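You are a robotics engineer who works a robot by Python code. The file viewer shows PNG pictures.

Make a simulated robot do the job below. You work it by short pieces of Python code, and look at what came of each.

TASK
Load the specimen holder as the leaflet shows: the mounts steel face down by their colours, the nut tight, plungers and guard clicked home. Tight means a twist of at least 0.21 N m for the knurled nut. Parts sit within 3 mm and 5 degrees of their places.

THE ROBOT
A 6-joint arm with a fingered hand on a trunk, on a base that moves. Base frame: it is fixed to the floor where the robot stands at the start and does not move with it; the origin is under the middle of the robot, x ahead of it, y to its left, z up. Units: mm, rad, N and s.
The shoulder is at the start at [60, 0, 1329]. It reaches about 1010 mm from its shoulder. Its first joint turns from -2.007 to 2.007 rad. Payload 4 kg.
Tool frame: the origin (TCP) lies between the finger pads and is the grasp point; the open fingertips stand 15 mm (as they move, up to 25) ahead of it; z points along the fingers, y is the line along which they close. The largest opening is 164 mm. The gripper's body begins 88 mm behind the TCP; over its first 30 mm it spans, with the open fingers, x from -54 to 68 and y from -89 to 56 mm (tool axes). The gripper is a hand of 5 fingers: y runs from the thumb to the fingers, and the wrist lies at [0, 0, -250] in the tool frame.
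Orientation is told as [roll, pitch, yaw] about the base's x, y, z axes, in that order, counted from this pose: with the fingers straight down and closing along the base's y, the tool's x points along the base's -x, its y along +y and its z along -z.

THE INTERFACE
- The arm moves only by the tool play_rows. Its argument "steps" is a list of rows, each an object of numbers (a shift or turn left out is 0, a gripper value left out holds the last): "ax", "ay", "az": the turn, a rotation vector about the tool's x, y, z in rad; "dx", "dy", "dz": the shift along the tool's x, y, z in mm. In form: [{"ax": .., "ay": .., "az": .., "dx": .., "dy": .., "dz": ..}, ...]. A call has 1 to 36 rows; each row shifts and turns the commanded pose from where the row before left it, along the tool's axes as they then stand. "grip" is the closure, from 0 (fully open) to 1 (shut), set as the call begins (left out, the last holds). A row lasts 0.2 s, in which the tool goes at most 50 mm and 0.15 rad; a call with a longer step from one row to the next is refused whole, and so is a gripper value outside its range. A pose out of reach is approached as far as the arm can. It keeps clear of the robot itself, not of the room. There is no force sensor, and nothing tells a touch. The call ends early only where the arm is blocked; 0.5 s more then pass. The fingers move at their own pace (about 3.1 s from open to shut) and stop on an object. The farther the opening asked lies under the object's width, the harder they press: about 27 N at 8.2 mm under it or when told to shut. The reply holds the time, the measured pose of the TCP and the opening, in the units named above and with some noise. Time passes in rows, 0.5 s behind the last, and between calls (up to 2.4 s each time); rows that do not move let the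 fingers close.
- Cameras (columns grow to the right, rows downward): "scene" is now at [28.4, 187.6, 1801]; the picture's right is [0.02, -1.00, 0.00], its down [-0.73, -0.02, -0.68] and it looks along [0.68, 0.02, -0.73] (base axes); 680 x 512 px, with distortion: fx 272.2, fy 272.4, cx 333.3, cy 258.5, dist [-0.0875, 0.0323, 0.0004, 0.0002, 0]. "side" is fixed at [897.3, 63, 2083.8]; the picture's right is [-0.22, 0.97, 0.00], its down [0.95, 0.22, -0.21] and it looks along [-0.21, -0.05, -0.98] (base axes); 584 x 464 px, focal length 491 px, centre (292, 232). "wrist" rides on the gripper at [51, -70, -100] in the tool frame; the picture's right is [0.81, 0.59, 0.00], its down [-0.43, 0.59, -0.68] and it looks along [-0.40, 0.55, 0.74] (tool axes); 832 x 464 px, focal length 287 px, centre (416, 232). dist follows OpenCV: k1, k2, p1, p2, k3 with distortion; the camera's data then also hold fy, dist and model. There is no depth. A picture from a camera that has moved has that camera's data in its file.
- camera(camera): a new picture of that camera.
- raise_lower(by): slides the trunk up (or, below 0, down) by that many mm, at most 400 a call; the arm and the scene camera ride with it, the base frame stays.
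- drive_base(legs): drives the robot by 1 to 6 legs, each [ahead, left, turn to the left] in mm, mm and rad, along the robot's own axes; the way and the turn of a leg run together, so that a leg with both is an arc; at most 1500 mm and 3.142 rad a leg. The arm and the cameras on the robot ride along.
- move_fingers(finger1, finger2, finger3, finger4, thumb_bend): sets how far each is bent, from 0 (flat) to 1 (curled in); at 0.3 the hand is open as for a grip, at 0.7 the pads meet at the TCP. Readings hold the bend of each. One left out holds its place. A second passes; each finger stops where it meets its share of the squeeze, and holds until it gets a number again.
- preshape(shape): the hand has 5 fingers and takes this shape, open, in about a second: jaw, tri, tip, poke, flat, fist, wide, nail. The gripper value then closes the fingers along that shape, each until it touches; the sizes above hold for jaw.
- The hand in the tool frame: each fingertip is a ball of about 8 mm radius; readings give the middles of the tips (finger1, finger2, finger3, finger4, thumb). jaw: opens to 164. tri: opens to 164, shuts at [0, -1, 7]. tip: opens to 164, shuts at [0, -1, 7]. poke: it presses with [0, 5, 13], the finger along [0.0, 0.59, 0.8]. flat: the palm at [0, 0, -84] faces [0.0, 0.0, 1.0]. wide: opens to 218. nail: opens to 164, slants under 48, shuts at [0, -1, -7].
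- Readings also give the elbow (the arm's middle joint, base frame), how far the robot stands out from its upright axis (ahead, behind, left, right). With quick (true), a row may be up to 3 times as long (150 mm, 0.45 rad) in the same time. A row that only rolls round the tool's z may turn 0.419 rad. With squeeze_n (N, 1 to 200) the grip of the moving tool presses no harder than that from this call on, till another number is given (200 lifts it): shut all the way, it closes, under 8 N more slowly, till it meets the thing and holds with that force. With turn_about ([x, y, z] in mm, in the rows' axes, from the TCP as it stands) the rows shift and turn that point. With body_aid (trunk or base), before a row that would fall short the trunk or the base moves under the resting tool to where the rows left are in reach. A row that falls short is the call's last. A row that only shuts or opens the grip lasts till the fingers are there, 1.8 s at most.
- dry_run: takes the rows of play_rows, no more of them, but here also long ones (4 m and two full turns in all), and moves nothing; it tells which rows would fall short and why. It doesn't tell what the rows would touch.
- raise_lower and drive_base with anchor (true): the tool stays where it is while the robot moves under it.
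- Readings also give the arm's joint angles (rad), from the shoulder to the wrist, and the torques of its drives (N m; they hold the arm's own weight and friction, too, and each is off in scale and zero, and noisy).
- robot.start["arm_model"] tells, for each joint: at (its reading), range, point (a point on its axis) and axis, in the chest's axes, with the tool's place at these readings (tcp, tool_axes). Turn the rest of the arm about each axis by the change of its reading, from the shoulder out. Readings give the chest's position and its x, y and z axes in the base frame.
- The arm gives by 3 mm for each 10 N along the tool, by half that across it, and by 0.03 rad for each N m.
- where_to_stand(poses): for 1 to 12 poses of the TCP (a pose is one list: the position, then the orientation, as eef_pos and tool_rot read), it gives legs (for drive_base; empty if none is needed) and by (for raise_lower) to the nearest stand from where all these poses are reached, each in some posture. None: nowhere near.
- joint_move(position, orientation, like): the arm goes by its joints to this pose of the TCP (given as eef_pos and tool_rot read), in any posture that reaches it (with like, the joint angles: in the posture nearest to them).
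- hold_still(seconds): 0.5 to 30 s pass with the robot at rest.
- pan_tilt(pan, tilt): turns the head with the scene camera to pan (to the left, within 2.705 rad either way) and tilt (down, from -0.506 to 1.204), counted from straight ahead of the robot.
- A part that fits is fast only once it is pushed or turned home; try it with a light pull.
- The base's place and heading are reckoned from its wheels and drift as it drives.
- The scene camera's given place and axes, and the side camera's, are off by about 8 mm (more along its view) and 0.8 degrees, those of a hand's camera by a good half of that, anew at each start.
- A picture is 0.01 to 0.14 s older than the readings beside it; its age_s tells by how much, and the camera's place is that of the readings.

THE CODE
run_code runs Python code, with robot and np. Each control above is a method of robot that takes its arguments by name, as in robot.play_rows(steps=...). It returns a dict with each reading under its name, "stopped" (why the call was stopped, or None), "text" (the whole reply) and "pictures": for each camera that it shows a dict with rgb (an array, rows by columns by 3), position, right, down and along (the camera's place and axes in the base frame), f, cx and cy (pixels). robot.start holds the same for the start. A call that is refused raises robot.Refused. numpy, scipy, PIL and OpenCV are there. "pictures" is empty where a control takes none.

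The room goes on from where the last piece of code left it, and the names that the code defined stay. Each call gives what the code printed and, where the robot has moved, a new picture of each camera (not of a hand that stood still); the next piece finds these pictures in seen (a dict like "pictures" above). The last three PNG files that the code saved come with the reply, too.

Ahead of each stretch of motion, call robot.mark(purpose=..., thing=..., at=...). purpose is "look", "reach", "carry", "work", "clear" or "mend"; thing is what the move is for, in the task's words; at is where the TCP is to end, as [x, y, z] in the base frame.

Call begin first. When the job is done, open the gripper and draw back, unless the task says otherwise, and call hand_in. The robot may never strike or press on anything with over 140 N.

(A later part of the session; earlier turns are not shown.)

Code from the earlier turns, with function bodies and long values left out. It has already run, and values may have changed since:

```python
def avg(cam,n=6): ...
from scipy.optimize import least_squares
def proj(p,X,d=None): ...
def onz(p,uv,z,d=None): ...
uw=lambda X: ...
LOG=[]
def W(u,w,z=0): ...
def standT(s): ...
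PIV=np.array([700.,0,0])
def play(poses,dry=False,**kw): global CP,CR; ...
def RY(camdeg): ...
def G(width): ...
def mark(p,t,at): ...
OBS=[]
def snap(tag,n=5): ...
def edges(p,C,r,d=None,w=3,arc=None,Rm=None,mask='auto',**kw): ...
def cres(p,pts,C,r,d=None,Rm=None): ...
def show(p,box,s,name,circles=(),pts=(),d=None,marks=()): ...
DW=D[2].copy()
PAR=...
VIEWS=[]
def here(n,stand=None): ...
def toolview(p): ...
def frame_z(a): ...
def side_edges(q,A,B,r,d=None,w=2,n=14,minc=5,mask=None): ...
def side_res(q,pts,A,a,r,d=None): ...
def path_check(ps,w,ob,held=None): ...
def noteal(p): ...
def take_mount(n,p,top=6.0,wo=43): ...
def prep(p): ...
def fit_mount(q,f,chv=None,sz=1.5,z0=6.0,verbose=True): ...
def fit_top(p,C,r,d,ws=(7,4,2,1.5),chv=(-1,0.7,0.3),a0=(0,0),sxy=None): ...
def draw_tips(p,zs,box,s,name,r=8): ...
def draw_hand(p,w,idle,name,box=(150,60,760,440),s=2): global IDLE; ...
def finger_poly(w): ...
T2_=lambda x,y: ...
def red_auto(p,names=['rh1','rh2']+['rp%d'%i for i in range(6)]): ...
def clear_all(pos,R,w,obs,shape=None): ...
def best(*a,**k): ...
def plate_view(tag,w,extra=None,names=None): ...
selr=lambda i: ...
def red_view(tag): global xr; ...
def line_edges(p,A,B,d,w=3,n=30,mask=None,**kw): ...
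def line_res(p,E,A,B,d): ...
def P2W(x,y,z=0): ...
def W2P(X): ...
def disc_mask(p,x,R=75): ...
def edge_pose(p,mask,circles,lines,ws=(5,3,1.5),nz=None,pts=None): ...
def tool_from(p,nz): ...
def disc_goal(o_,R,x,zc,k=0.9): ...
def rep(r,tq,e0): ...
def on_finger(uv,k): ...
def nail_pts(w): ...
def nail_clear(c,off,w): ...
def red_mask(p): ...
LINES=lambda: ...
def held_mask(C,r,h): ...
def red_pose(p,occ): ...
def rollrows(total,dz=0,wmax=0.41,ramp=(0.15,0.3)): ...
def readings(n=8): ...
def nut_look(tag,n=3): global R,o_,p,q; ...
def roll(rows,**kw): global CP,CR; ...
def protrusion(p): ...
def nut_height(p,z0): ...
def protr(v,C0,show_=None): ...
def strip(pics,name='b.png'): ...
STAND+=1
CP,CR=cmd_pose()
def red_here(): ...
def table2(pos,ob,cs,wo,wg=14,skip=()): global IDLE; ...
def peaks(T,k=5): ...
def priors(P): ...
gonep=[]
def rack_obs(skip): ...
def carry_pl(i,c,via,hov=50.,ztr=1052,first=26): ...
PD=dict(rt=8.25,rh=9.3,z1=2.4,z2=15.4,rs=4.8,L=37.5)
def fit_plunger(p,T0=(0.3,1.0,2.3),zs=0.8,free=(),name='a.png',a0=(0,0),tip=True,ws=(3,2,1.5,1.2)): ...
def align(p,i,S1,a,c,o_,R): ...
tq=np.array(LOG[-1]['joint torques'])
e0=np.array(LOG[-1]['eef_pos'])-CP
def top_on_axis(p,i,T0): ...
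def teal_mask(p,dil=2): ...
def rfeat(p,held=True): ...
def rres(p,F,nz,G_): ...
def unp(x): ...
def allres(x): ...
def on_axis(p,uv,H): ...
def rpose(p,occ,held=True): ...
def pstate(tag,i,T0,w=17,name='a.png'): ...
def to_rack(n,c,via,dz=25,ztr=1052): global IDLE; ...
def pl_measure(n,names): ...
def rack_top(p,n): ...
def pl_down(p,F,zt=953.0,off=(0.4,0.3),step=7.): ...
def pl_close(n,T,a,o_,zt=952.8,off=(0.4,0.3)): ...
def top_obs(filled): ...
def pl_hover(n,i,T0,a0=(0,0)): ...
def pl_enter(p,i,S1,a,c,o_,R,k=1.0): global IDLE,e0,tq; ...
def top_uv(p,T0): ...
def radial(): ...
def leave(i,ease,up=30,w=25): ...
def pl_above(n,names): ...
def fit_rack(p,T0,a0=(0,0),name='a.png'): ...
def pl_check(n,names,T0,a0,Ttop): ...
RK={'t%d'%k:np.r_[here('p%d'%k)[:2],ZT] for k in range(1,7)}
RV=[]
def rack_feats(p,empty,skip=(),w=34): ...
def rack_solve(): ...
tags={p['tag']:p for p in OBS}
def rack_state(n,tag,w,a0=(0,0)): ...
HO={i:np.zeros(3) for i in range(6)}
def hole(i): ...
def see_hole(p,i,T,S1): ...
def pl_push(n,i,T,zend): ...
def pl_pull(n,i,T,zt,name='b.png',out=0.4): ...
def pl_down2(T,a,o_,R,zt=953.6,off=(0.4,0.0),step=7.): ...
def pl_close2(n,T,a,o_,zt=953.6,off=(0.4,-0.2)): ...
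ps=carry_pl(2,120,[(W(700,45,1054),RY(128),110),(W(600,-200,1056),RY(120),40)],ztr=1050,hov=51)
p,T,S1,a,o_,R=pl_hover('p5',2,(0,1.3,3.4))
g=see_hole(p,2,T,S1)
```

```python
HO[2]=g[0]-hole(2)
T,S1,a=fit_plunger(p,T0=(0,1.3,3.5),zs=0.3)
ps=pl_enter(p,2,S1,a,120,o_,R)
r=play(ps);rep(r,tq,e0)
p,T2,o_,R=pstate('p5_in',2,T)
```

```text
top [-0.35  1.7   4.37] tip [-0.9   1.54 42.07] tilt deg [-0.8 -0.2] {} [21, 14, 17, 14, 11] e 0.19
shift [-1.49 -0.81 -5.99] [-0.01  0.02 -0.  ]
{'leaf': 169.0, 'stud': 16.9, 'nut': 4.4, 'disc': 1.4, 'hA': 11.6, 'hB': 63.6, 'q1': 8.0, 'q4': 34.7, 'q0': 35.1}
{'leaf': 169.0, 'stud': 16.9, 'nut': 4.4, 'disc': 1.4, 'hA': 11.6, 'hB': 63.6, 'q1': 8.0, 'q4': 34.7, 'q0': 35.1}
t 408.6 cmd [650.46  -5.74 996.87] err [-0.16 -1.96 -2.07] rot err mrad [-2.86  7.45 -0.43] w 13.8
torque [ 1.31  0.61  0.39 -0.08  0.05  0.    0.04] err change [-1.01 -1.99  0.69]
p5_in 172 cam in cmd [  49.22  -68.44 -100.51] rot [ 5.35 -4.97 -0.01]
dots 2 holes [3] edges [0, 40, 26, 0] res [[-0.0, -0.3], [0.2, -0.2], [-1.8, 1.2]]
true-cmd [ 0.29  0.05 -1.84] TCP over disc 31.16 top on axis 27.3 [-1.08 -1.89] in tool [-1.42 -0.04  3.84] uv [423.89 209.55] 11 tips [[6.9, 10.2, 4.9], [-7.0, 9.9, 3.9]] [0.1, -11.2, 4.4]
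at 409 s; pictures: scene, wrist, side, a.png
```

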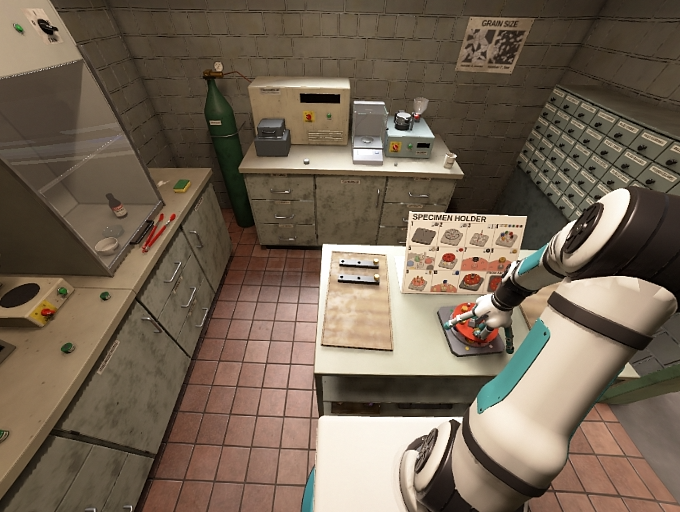

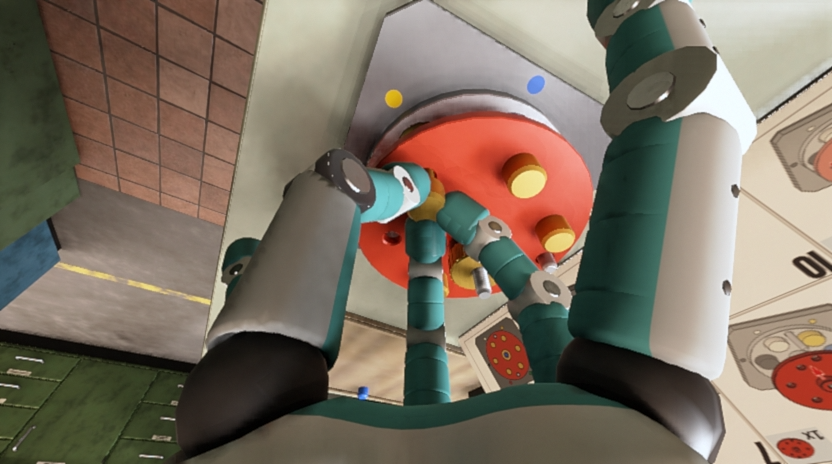

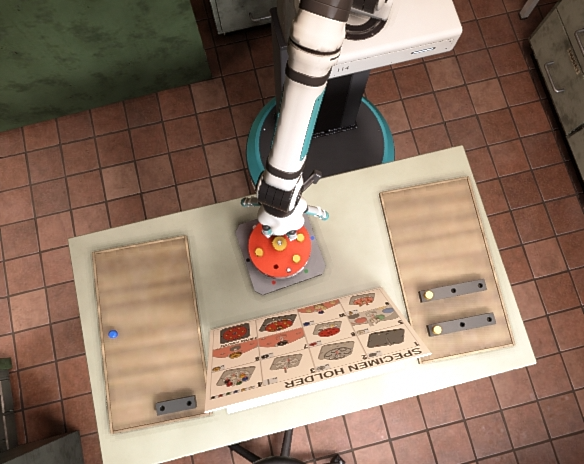

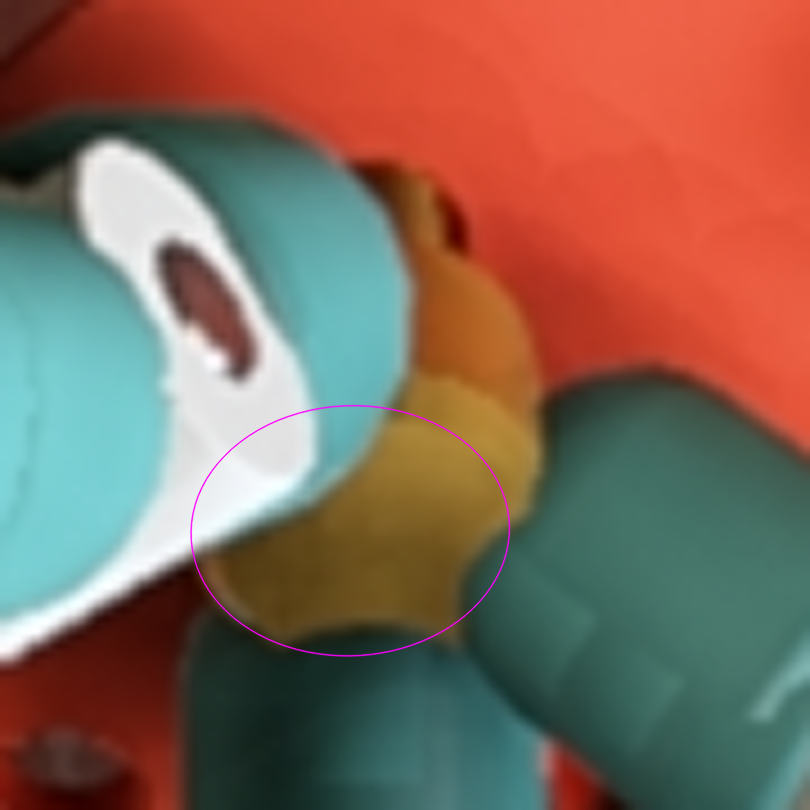

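```python
p,T2,o_,R=pl_push('p5',2,T,973.0);zt=o_[2]
dq=np.array(LOG[-1]['joint torques'])-tq
if 6<dq[1]<14 and 978.6<zt<982: p,T2,o_,R=pl_pull('p5',2,T,zt,out=0.6)
```

```text
t 410.1 cmd [650.46  -5.74 973.  ] err [ 1.34 -0.46  6.6 ] rot err mrad [-2.15 -6.53 -1.63] w 13.8
torque [ 0.07  7.49  0.68  3.23  0.1  -0.79  0.01] err change [ 0.49 -0.49  9.37]
p5_home 173 cam in cmd [  51.35  -68.87 -107.25] rot [-8.38 -4.36 -0.63]
dots 2 holes [3] edges [0, 38, 25, 0] res [[0.0, -0.3], [0.3, -0.2], [-2.1, 1.3]]
true-cmd [1.37 0.96 6.61] TCP over disc 15.74 top on axis 11.15 [0.35 0.66] in tool [0.2  0.34 4.6 ] uv [427.16 207.45] 11 tips [[6.2, 9.3, 5.5], [-7.0, 9.9, 3.9]] [0.1, -11.2, 4.4]
t 411.3 cmd [651.05  -5.82 983.81] err [ 1.15 -0.08 -2.51] rot err mrad [ 0.45  1.61 -0.51] w 12.6
torque [ 0.88 -3.5   0.59 -1.73  0.16 -0.12  0.04] err change [ 0.3  -0.12  0.26]
pull N about 9.4 side N -0.5 1.6
p5_pull 174 cam in cmd [ 50.08 -68.61 -98.76] rot [ 0.14 -1.11 -2.3 ]
dots 2 holes [3] edges [0, 38, 23, 0] res [[0.1, -0.0], [-0.0, -0.2], [-0.0, 0.3]]
true-cmd [ 0.71  0.87 -2.46] TCP over disc 17.48 top on axis 12.14 [0.19 0.36] in tool [0.03 0.26 5.35] uv [426.72 206.53] 13 tips [[5.7, 10.2, 4.4], [-7.1, 10.3, 4.2]] [-0.7, -9.3, 5.3]
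at 411 s; pictures: scene, wrist, side, a.png, b.png
```

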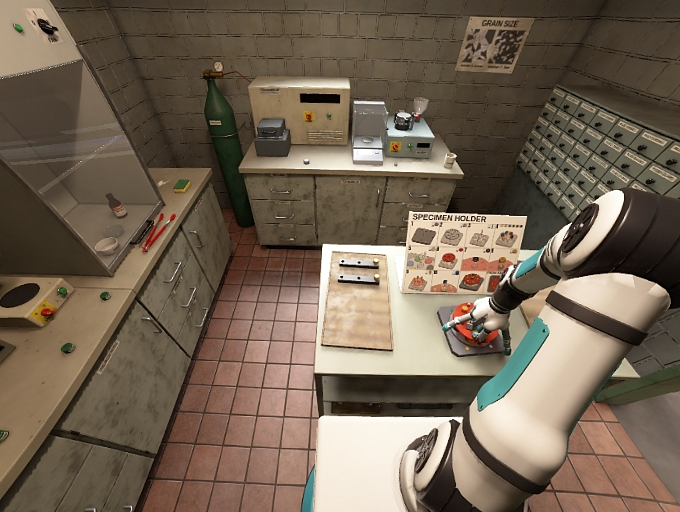

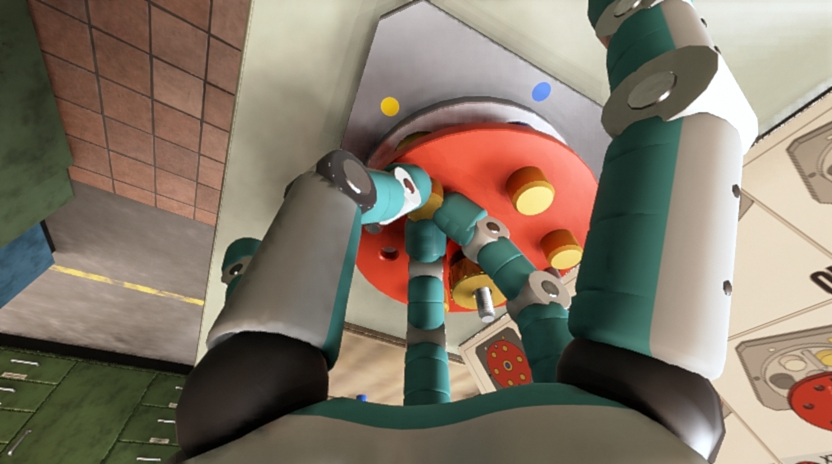

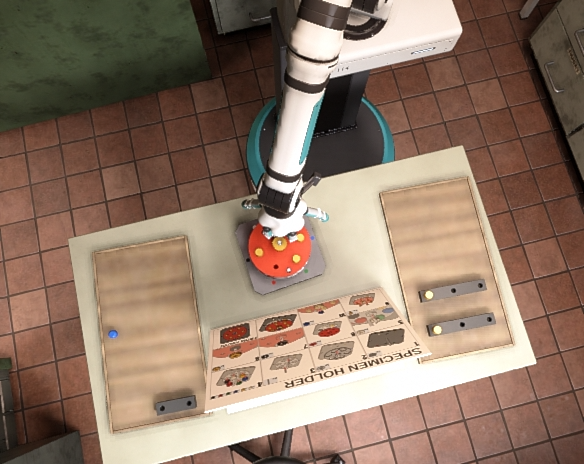

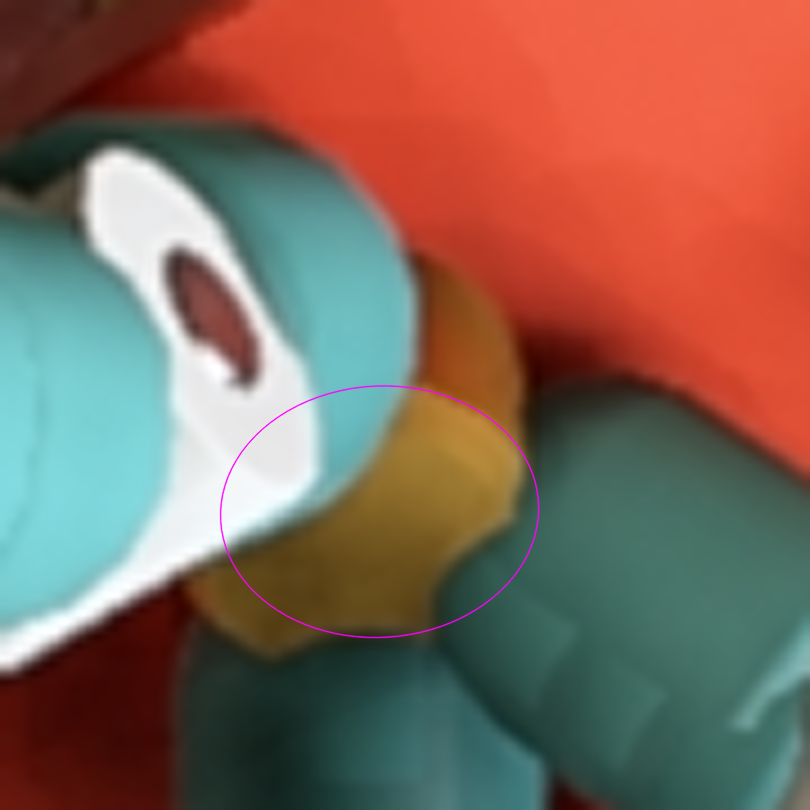

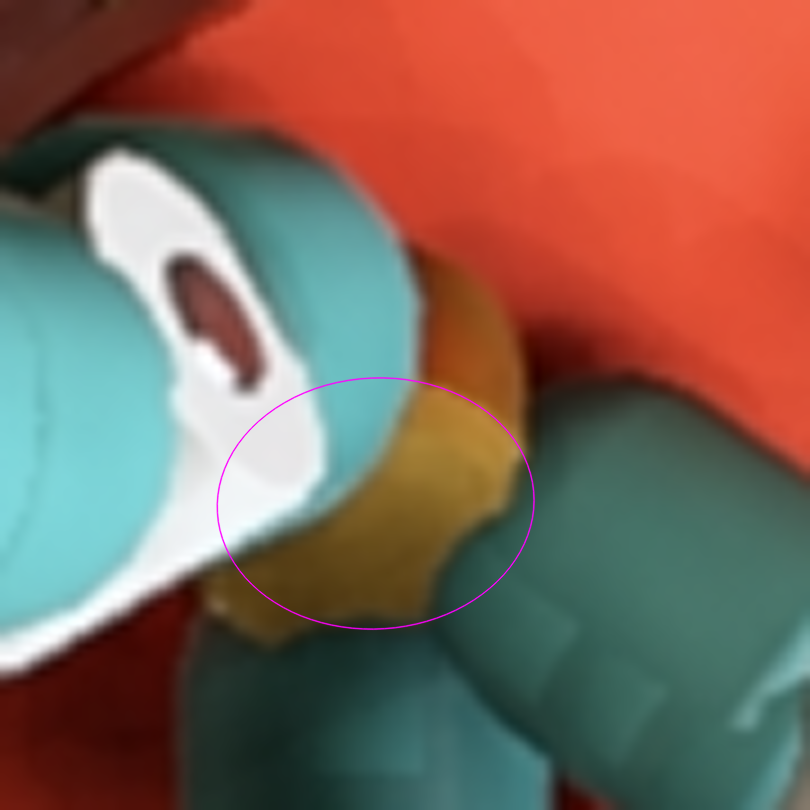

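```python
r=leave(2,2.2)
ps=to_rack('p4',100,[(W(600,-200,1054),RY(116),40),(W(700,30,1054),RY(104),100),(W(850,0,1035),RY(100),60)],ztr=1050)
print(clear_all(here('p4')+[0,0,4],RY(100),34,rack_obs(['p4'])))
print(np.array([uw(p_[0]) for p_ in ps]).round(0).tolist())
play(ps,dry=True)
```

```text
t 413.0 cmd [ 651.05   -5.82 1011.61] err [-0.05  0.32 -2.11] rot err mrad [ 0.45  1.61 -1.51] w 25.1
q2_left 175 cam in cmd [ 49.05 -70.17 -98.39] rot [-1.27 -2.73 -0.73]
dots 2 holes [3] edges [0, 56, 28, 11] res [[0.1, -0.2], [0.2, -0.2], [-1.8, 1.3]]
left at (np.float64(14.97), array([0.16, 0.3 ])) 33 0.35
17 rows; least clearances [('nut', (12.4, 1)), ('leaf', (12.9, 15)), ('p4', (14.2, 17)), ('stud', (18.5, 1)), ('q2', (25.8, 1)), ('q1', (28.5, 1))]
{'leaf': 12.9, 'p1': 38.5, 'rack1': 40.0, 'rack2': 9.7, 'stud': 284.3, 'nut': 271.7, 'disc': 215.3, 'hA': 325.0, 'hB': 248.3, 'q1': 242.1, 'q4': 318.6, 'q0': 232.1, 'q2': 291.2}
[[578.0, -299.0, 1026.0], [582.0, -280.0, 1050.0], [592.0, -238.0, 1052.0], [603.0, -196.0, 1054.0], [619.0, -156.0, 1054.0], [637.0, -116.0, 1054.0], [654.0, -76.0, 1054.0], [673.0, -37.0, 1054.0], [700.0, -3.0, 1052.0], [738.0, 16.0, 1049.0], [781.0, 14.0, 1044.0], [823.0, 5.0, 1038.0], [865.0, -6.0, 1033.0], [895.0, -18.0, 1020.0], [899.0, -20.0, 995.0], [899.0, -20.0, 979.0], [899.0, -20.0, 974.0]]
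17 every row is in reach

at 413 s; pictures: scene, wrist, side, b.png
```

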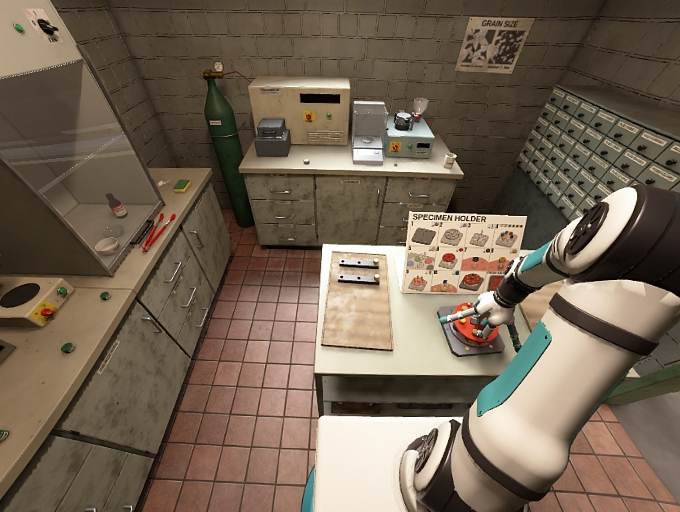

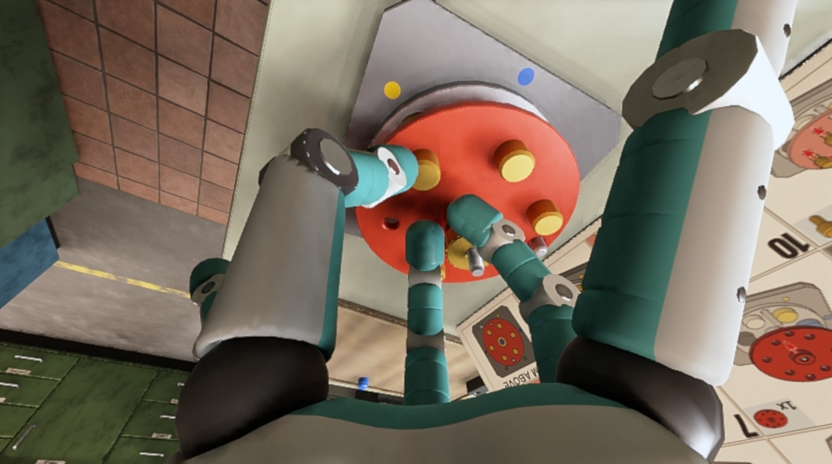

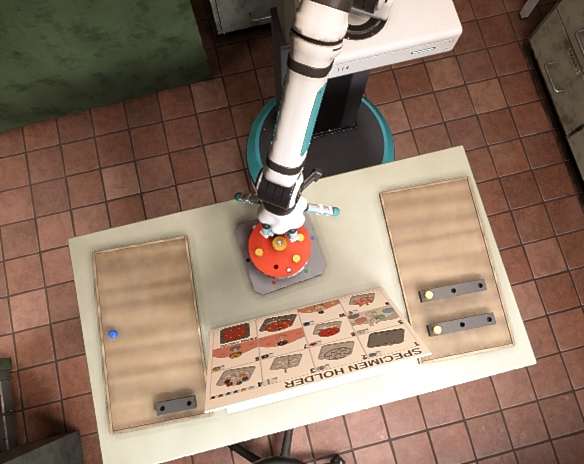

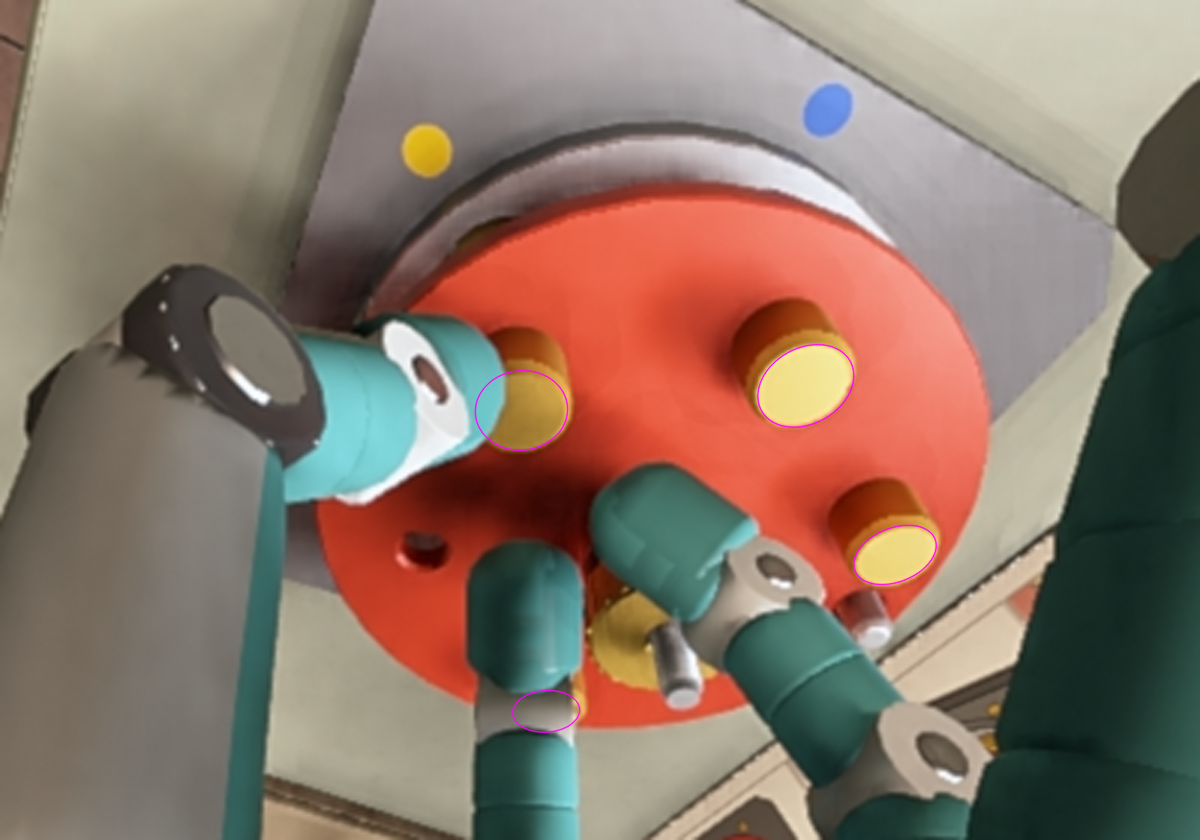

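```python
am=robot.start['arm_model'];print(am)
ps_=avg('side',5);pc=avg('scene',5)
print([k for k in PAR if k[0]=='D'],[ (v['cam'],v['stand']) for v in VIEWS if v['cam']!='DW'])
print(LOG[-1]['joint angles'],LOG[-1]['elbow'])
pp=tags['p2_down'] if False else [p for p in OBS if p['tag']=='p5_down'][0]
E1=np.array([W(768+149*t,-98,903+264*t) for t in np.linspace(0,1,12)])
show(pp,(0,120,400,464),3,'a.png',d=DW+pp['rz'],marks=list(E1)+[W(u,-98,903) for u in (800,850,900,950)])
```

```text
{'at': [0.55868, 0.09652, 0.0, 1.95983, -0.00367, 1.08542, -2.12756], 'range': [[-1.95477, 1.95477], [-0.31416, 2.70526], [0.0, 0.0], [0.03491, 2.56563], [-2.86234, 2.86234], [-1.41372, 1.41372], [-3.00197, 3.00197]], 'point': [[59.0, -0.2, -99.6], [58.9, -0.2, 0.4], [67.5, -5.6, 105.7], [120.4, -38.8, 347.8], [232.8, -109.1, 321.9], [439.1, -237.9, 193.8], [439.0, -238.1, 123.8]], 'axis': [[0.0008, 0.0001, -1.0], [0.53, 0.848, 0.0005], [0.0, 0.0, 0.0], [0.53, 0.848, 0.0005], [0.7504, -0.4687, -0.4662], [0.5286, 0.8489, -0.0026], [-0.001, -0.0025, -1.0]], 'slides': [False, False, False, False, False, False, False], 'tcp': [438.9, -238.6, -56.2], 'tool_axes': [[-1.0, 0.0001, 0.001], [0.0001, 1.0, -0.0025], [-0.001, -0.0025, -1.0]]}
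['DS', 'DC', 'DW'] [('DS', 0), ('DC', 0), ('DC', 3), ('DC', 4)]
[0.6, 0.435, 0.0, 2.07, 0.031, 0.628, -0.211] [378.8, 27.1, 1562.4]
at 413 s; pictures: a.png
```

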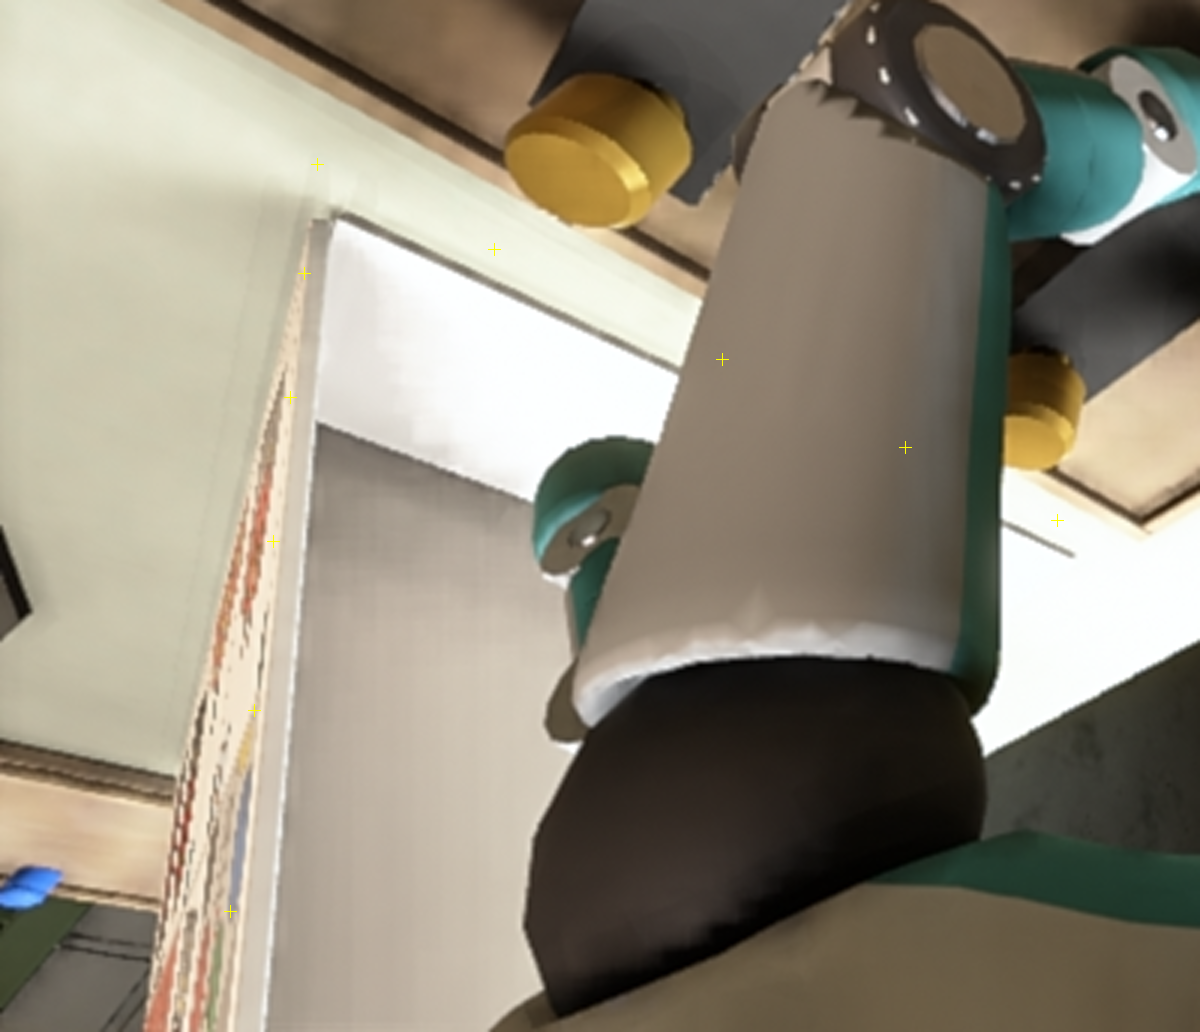

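```python
print(uw(onz(pp,(315/3,120+220/3),903,DW+pp['rz'])))
o2w=lambda X,s:(np.atleast_2d(X)-PIV)@standT(s)[0].T+PIV+standT(s)[1]
S4=PAR['s%d'%STAND];Wc=CP+[0,0,248];ax=np.cross([0,0,1.],radial())
mk=[o2w(Wc+k*ax,S4)[0] for k in (-80,-60,-40,0,40,60,80)]
show(ps_,(220,130,350,260),7,'a.png',d=PAR['DS'],marks=mk)
mk=[o2w(X,S4)[0] for X in (W(768,-98,903),W(917,-98,1167),W(917,-523,1167),W(768,-523,903))]
show(ps_,(180,260,470,440),4,'b.png',d=PAR['DS'],marks=mk)
show(pc,(380,180,600,360),5,'c.png',d=PAR['DC'],marks=[W(768,-98,903),W(917,-98,1167),W(917,-523,1167),W(768,-523,903)]+[Wc+k*ax for k in (-80,-60,-40,0,40,60,80)])
```

```text
[ 769.52 -115.43  903.  ]
at 413 s; pictures: a.png, b.png, c.png
```

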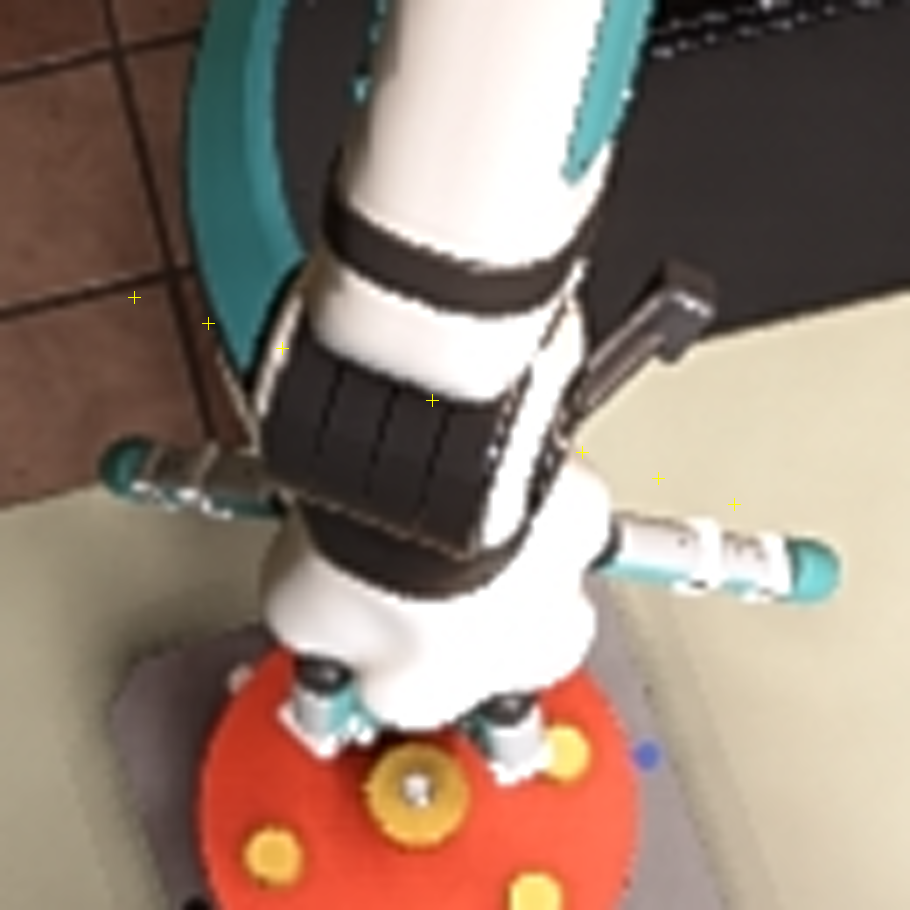

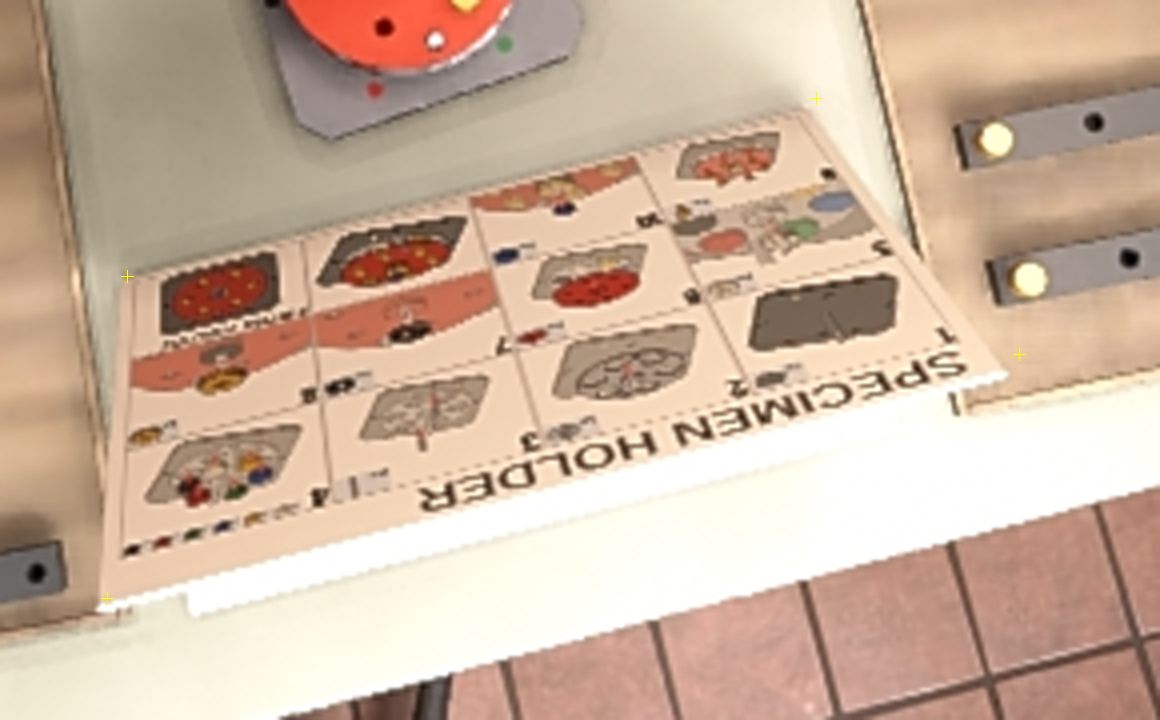

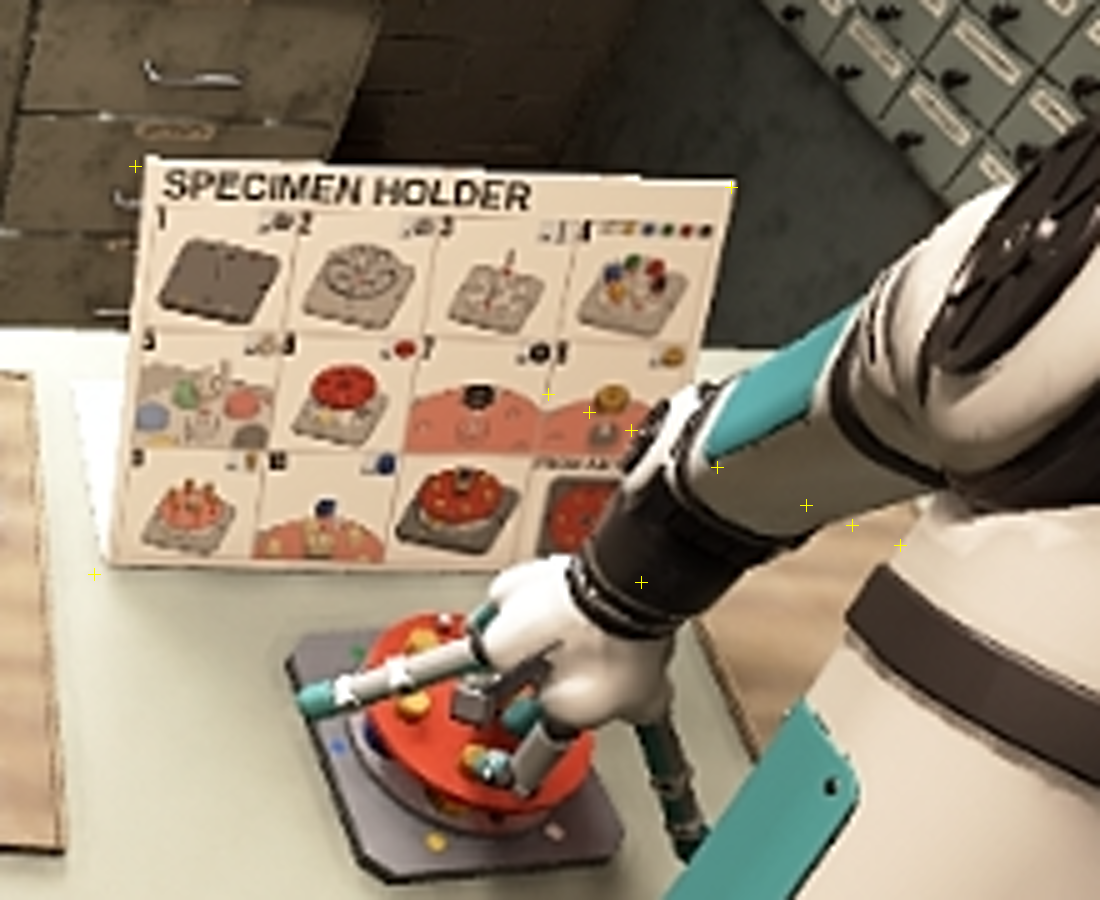

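```python
mark('reach','plunger',here('p4')+[0,0,4.5])
r=play(ps,grip=G(34))
p,T,a,o_,R=rack_state('p4','above',34)
```

```text
t 417.5 cmd [811.17 388.39 974.08] err [-1.07 -0.39 -1.48] rot err mrad [-5.37 -0.43 -4.34] w 34.4
p4_above 176 cam in cmd [ 50.16 -69.03 -99.52] rot [-1.61 -6.53  0.34]
p4_above {'t4': [424.8, 181.1], 'h5': [463.1, 27.4]}
true z 973.67 true-cmd [ 1.41 -1.03 -0.41]
top [ 0.43 -1.52 23.36] tilt deg [-6.   7.7] foot [-3.58  3.63 61.3 ] [20, 14, 19]
at 418 s; pictures: scene, wrist, side, a.png
```

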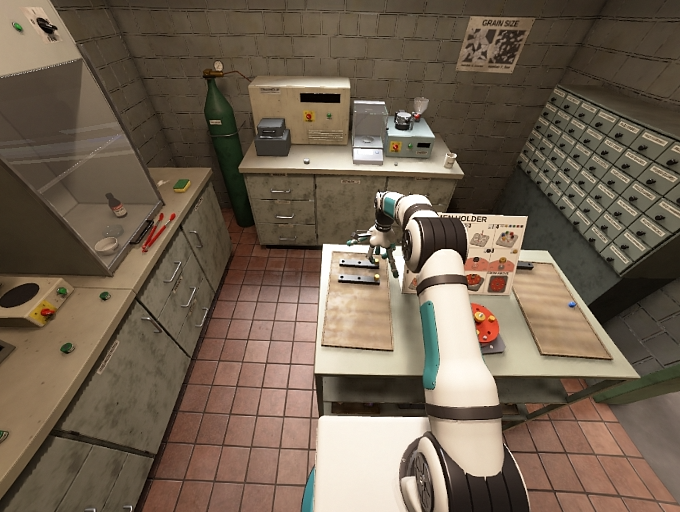

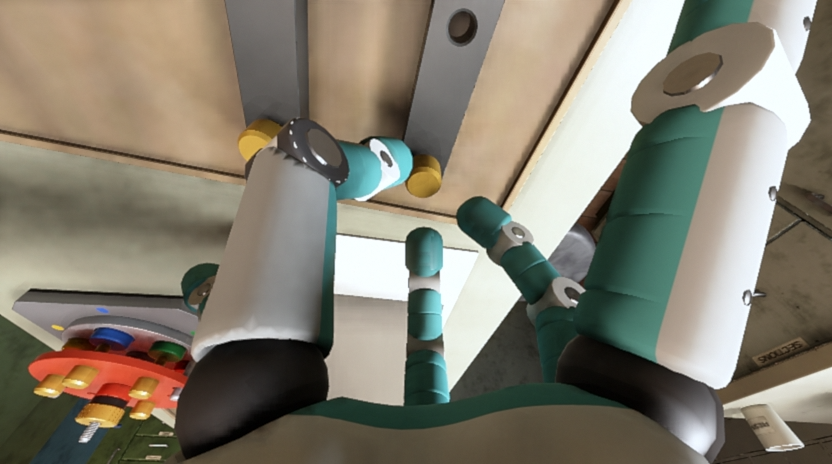

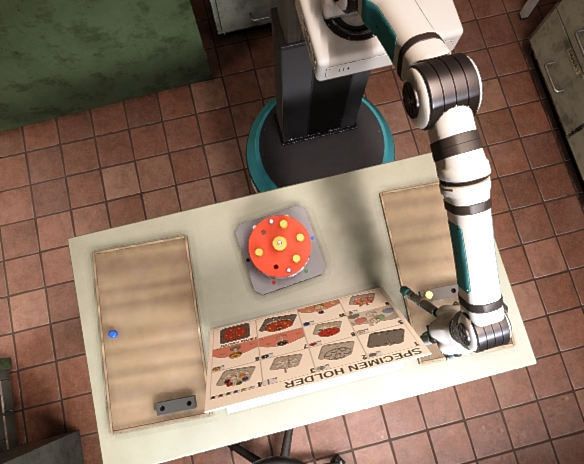

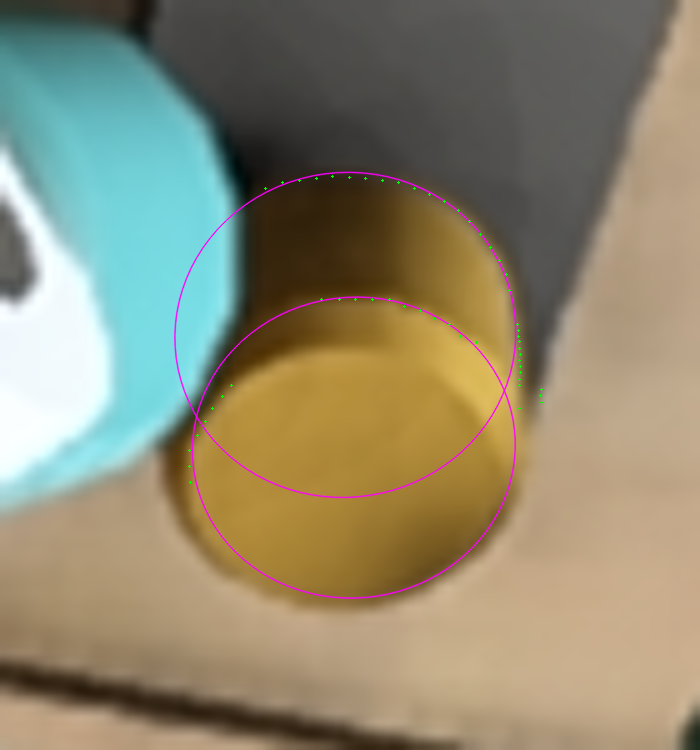

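```python
GC=(-0.6,-0.3,1)
def fit_rack(p,T0,a0=(0,0),name='a.png',quiet=False):
    q=toolview(p);prep(q);mk=teal_mask(p,1);x=np.r_[T0[:2],a0].astype(float)
    def geo(x):
        a=np.r_[x[2:4],1.];a/=np.linalg.norm(a);T=np.r_[x[:2],T0[2]];return a,frame_z(a),T,T+a*PD['z1'],T+a*PD['z2']
    for w in (4.5,2.5,1.5,1.2):
        a,Rm,T,A,B=geo(x)
        E=[edges(q,T,PD['rt'],w=w,Rm=Rm,arc=(130,180),mask=mk,sign=1,ch=GC,minc=5),side_edges(q,A+a,B-a,PD['rh'],w=w,n=14,mask=mk),edges(q,B,PD['rh']-0.1,w=w,arc=(0,85),Rm=Rm,mask=mk,minc=4,ch=GC,sign=1),
           edges(q,A,PD['rh'],w=w,arc=(92,118),Rm=Rm,mask=mk,minc=5,ch=GC,sign=1)]
        E+=[edges(q,T,PD['rt']-0.1,w=w,Rm=Rm,arc=(0,85),mask=mk,minc=6) if w<2 else np.zeros((0,2))]
        def res(x):
            a,Rm,T,A,B=geo(x)
            return np.r_[cres(q,E[0],T,PD['rt'],DW,Rm),side_res(q,E[1],A,a,PD['rh']),cres(q,E[2],B,PD['rh']-0.1,DW,Rm),cres(q,E[3],A,PD['rh'],DW,Rm),cres(q,E[4],T,PD['rt']-0.1,DW,Rm),x[2:4]/(0.03 if w>2 else 0.3)]
        s=least_squares(res,x,loss='cauchy',f_scale=max(0.4,w/5),x_scale=[1,1,.02,.02]);x=s.x
    a,Rm,T,A,B=geo(x);uv=proj(q,T,DW)[0].astype(int)
    if not quiet:
        show(q,(uv[0]-35,uv[1]-45,uv[0]+35,uv[1]+30),10,name,[(T,PD['rt'],Rm),(B,PD['rh'],Rm)],pts=[e for e in E if len(e)])
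        print('top',T,'tilt deg',np.degrees(a[:2]).round(1),'foot',T+38.5*a,[len(e) for e in E])
    return T,a
def rack_state(n,tag,w,a0=(0,0),p=None):
    import io,contextlib
    k=int(n[1])
    if p is None: p=snap(n+'_'+tag)
    else: RV.pop()
    rack_feats(p,[int(g[1]) for g in gonep],[k],w)
    o_,R=tool_from(p,np.zeros(6))
    if tag!='grip':
        T,a=fit_rack(p,R.T@(RK['t%d'%k]-o_),a0,quiet=True);RV[-1][1]['t%d'%k]=proj(toolview(p),T,DW)[0]
    with contextlib.redirect_stdout(io.StringIO()): o_,R=rack_solve()
    print('true z',o_[2].round(2),'true-cmd',o_-CP);T0=R.T@(RK['t%d'%k]-o_)
    T,a=fit_rack(p,T0,a0);return p,T,a,o_,R
p,T,a,o_,R=rack_state('p4','above',34,p=p)
```

```text
p4_above {'h5': [463.1, 27.4]}
true z 972.93 true-cmd [ 1.83  0.01 -1.14]
top [-0.56 -1.86 22.63] tilt deg [-0.9  7.6] foot [-1.17  3.21 60.79] [17, 14, 22, 8, 10]
at 418 s; pictures: a.png
```

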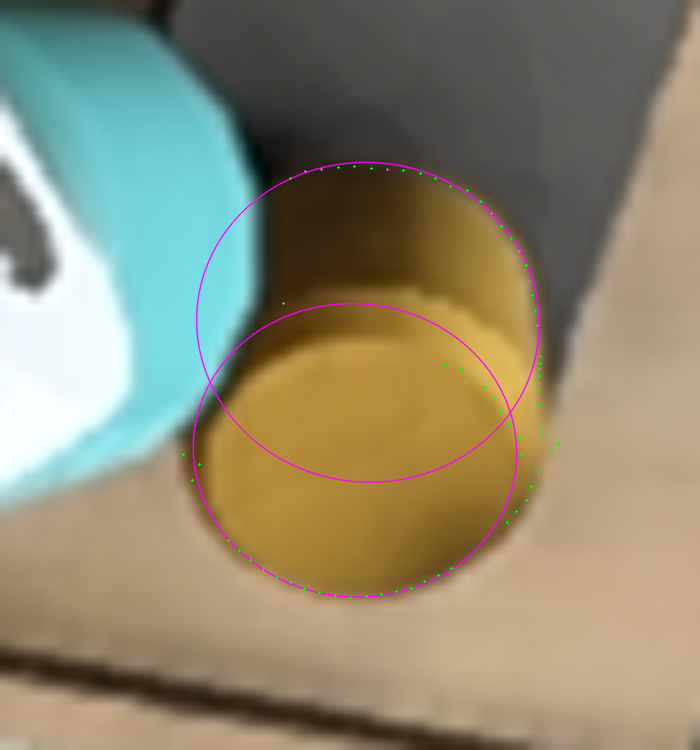

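```python
def fit_rack(p,T0,a0=(0,0),name='a.png',quiet=False):
    q=toolview(p);prep(q);mk=teal_mask(p,1);x=np.r_[T0[:2],a0].astype(float);a0=np.array(a0,float)
    def geo(x):
        a=np.r_[x[2:4],1.];a/=np.linalg.norm(a);T=np.r_[x[:2],T0[2]];return a,frame_z(a),T,T+a*PD['z1'],T+a*PD['z2']
    rt=PD['rt']-0.2
    for w in (4.5,2.5,1.8,1.2,1.2):
        a,Rm,T,A,B=geo(x);Z=np.zeros((0,2))
        E=[edges(q,T,rt+0.1,w=w,Rm=Rm,arc=(130,180),mask=mk,sign=1,ch=GC,minc=5),side_edges(q,A+a,B-a,PD['rh'],w=w,n=14,mask=mk),edges(q,B,PD['rh']-0.1,w=w,arc=(0,85),Rm=Rm,mask=mk,minc=4,ch=GC,sign=1),
           edges(q,A,PD['rh'],w=w,arc=(92,118),Rm=Rm,mask=mk,minc=5,ch=GC,sign=1),
           edges(q,T,rt,w=w,Rm=Rm,arc=(0,100),mask=mk,minc=5) if w<2 else Z,edges(q,A,PD['rh'],w=w,Rm=Rm,arc=(0,55),mask=mk,minc=5,sign=-1) if w<2 else Z]
        def res(x):
            a,Rm,T,A,B=geo(x)
            return np.r_[cres(q,E[0],T,rt+0.1,DW,Rm),side_res(q,E[1],A,a,PD['rh']),cres(q,E[2],B,PD['rh']-0.1,DW,Rm),cres(q,E[3],A,PD['rh'],DW,Rm),cres(q,E[4],T,rt,DW,Rm),cres(q,E[5],A,PD['rh'],DW,Rm)]
        def rr(x): r_=res(x);return np.r_[np.sign(r_)*np.sqrt(np.log1p((r_/max(0.4,w/5))**2)),(x[2:4]-a0)/(0.004 if w>2 else 0.1)]
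        s=least_squares(rr,x,x_scale=[1,1,.02,.02]);x=s.x
    a,Rm,T,A,B=geo(x);uv=proj(q,T,DW)[0].astype(int)
    if not quiet:
        show(q,(uv[0]-35,uv[1]-45,uv[0]+35,uv[1]+30),10,name,[(T,rt,Rm),(B,PD['rh'],Rm)],pts=[e for e in E if len(e)])
        print('top',T,'tilt deg',np.degrees(a[:2]).round(1),'foot',T+38.5*a,[len(e) for e in E])
    return T,a
tags={p['tag']:p for p in OBS}
_=fit_rack(tags['p5_above'],np.array([0.5,0.86,22.26]),name='b.png');_=fit_rack(tags['p5_down'],np.array([0.27,-0.95,4.07]),name='b.png');_=fit_rack(tags['p6_above'],np.array([-1.2,1.4,20.6]),name='c.png')
p,T,a,o_,R=rack_state('p4','above',34,p=p)
```

```text
top [ 0.48  0.67 22.26] tilt deg [-0.6 -0.3] foot [ 0.06  0.49 60.76] [17, 20, 22, 10, 31, 10]
top [ 0.37 -1.1   4.07] tilt deg [1.1 0.4] foot [ 1.1  -0.85 42.56] [19, 28, 27, 12, 38, 21]
top [-1.18  1.32 20.6 ] tilt deg [4.8 2.2] foot [ 2.07  2.83 58.93] [10, 25, 29, 4, 35, 3]
p4_above {'h5': [463.1, 27.3]}
true z 972.43 true-cmd [ 1.21  0.24 -1.65]
top [-0.71 -0.86 22.13] tilt deg [0.5 0.8] foot [-0.35 -0.34 60.62] [17, 14, 21, 10, 29, 17]
at 418 s; pictures: b.png, c.png, a.png
```

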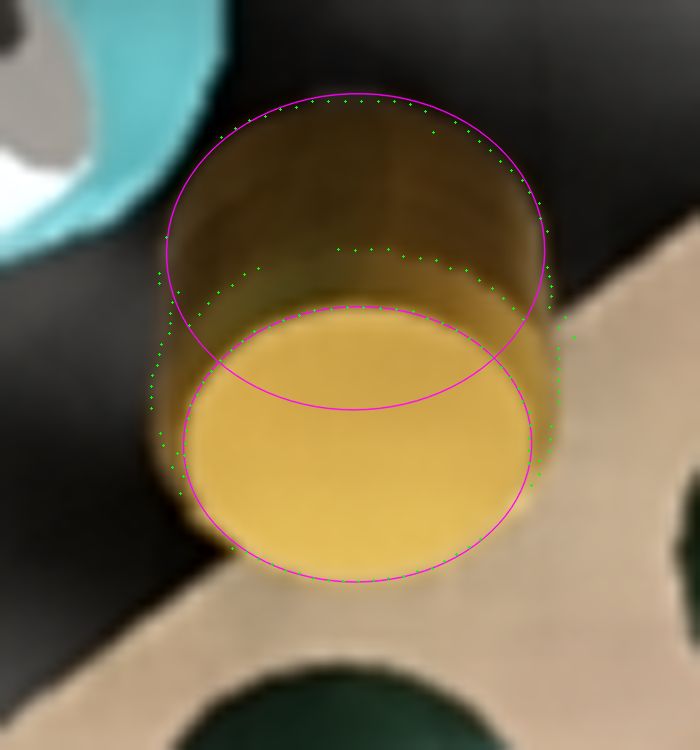

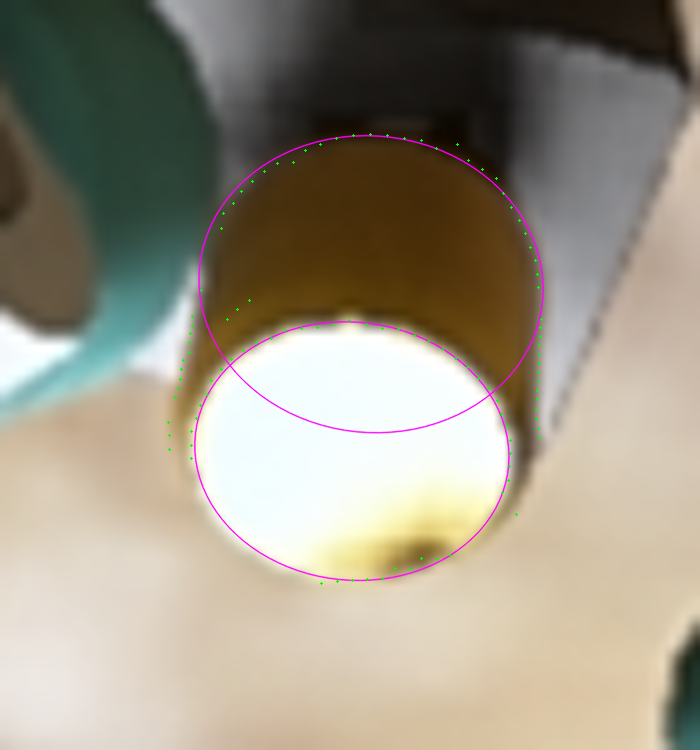

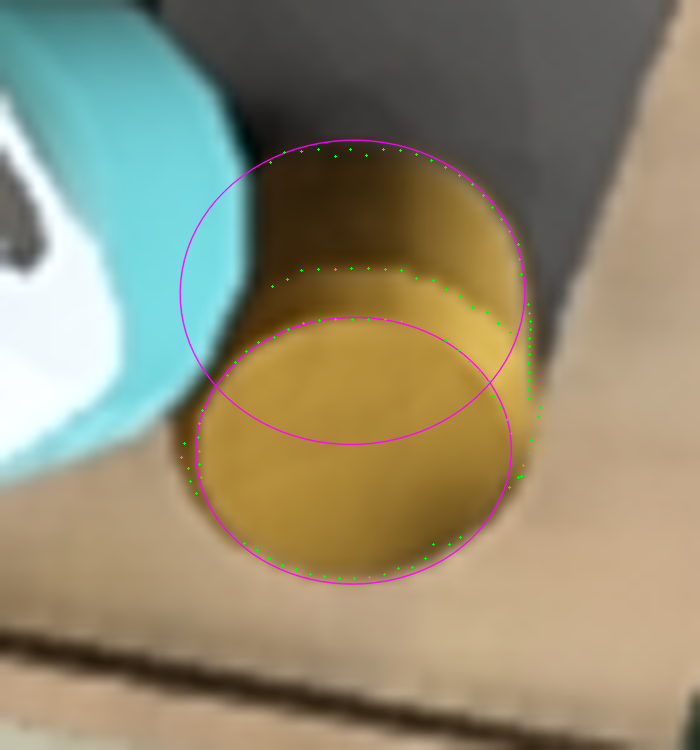

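```python
r=play(pl_down2(T,a,o_,R),grip=G(34))
p,T,a,o_,R=rack_state('p4','down',34,a[:2])
```

```text
t 418.7 cmd [810.59 387.57 955.55] err [ 1.61  0.03 -0.95] rot err mrad [-5.37 -0.43 -4.34] w 34.4
p4_down 177 cam in cmd [ 52.06 -67.34 -98.25] rot [-1.37 -6.28  0.63]
p4_down {'t1': [238.1, 172.1], 'h5': [467.7, 34.1]}
true z 953.94 true-cmd [ 2.14  1.1  -1.62]
top [-0.93 -1.69  3.64] tilt deg [ 0.8 -0. ] foot [-0.4  -1.71 42.14] [19, 28, 22, 12, 36, 24]
at 419 s; pictures: scene, wrist, side, a.png
```

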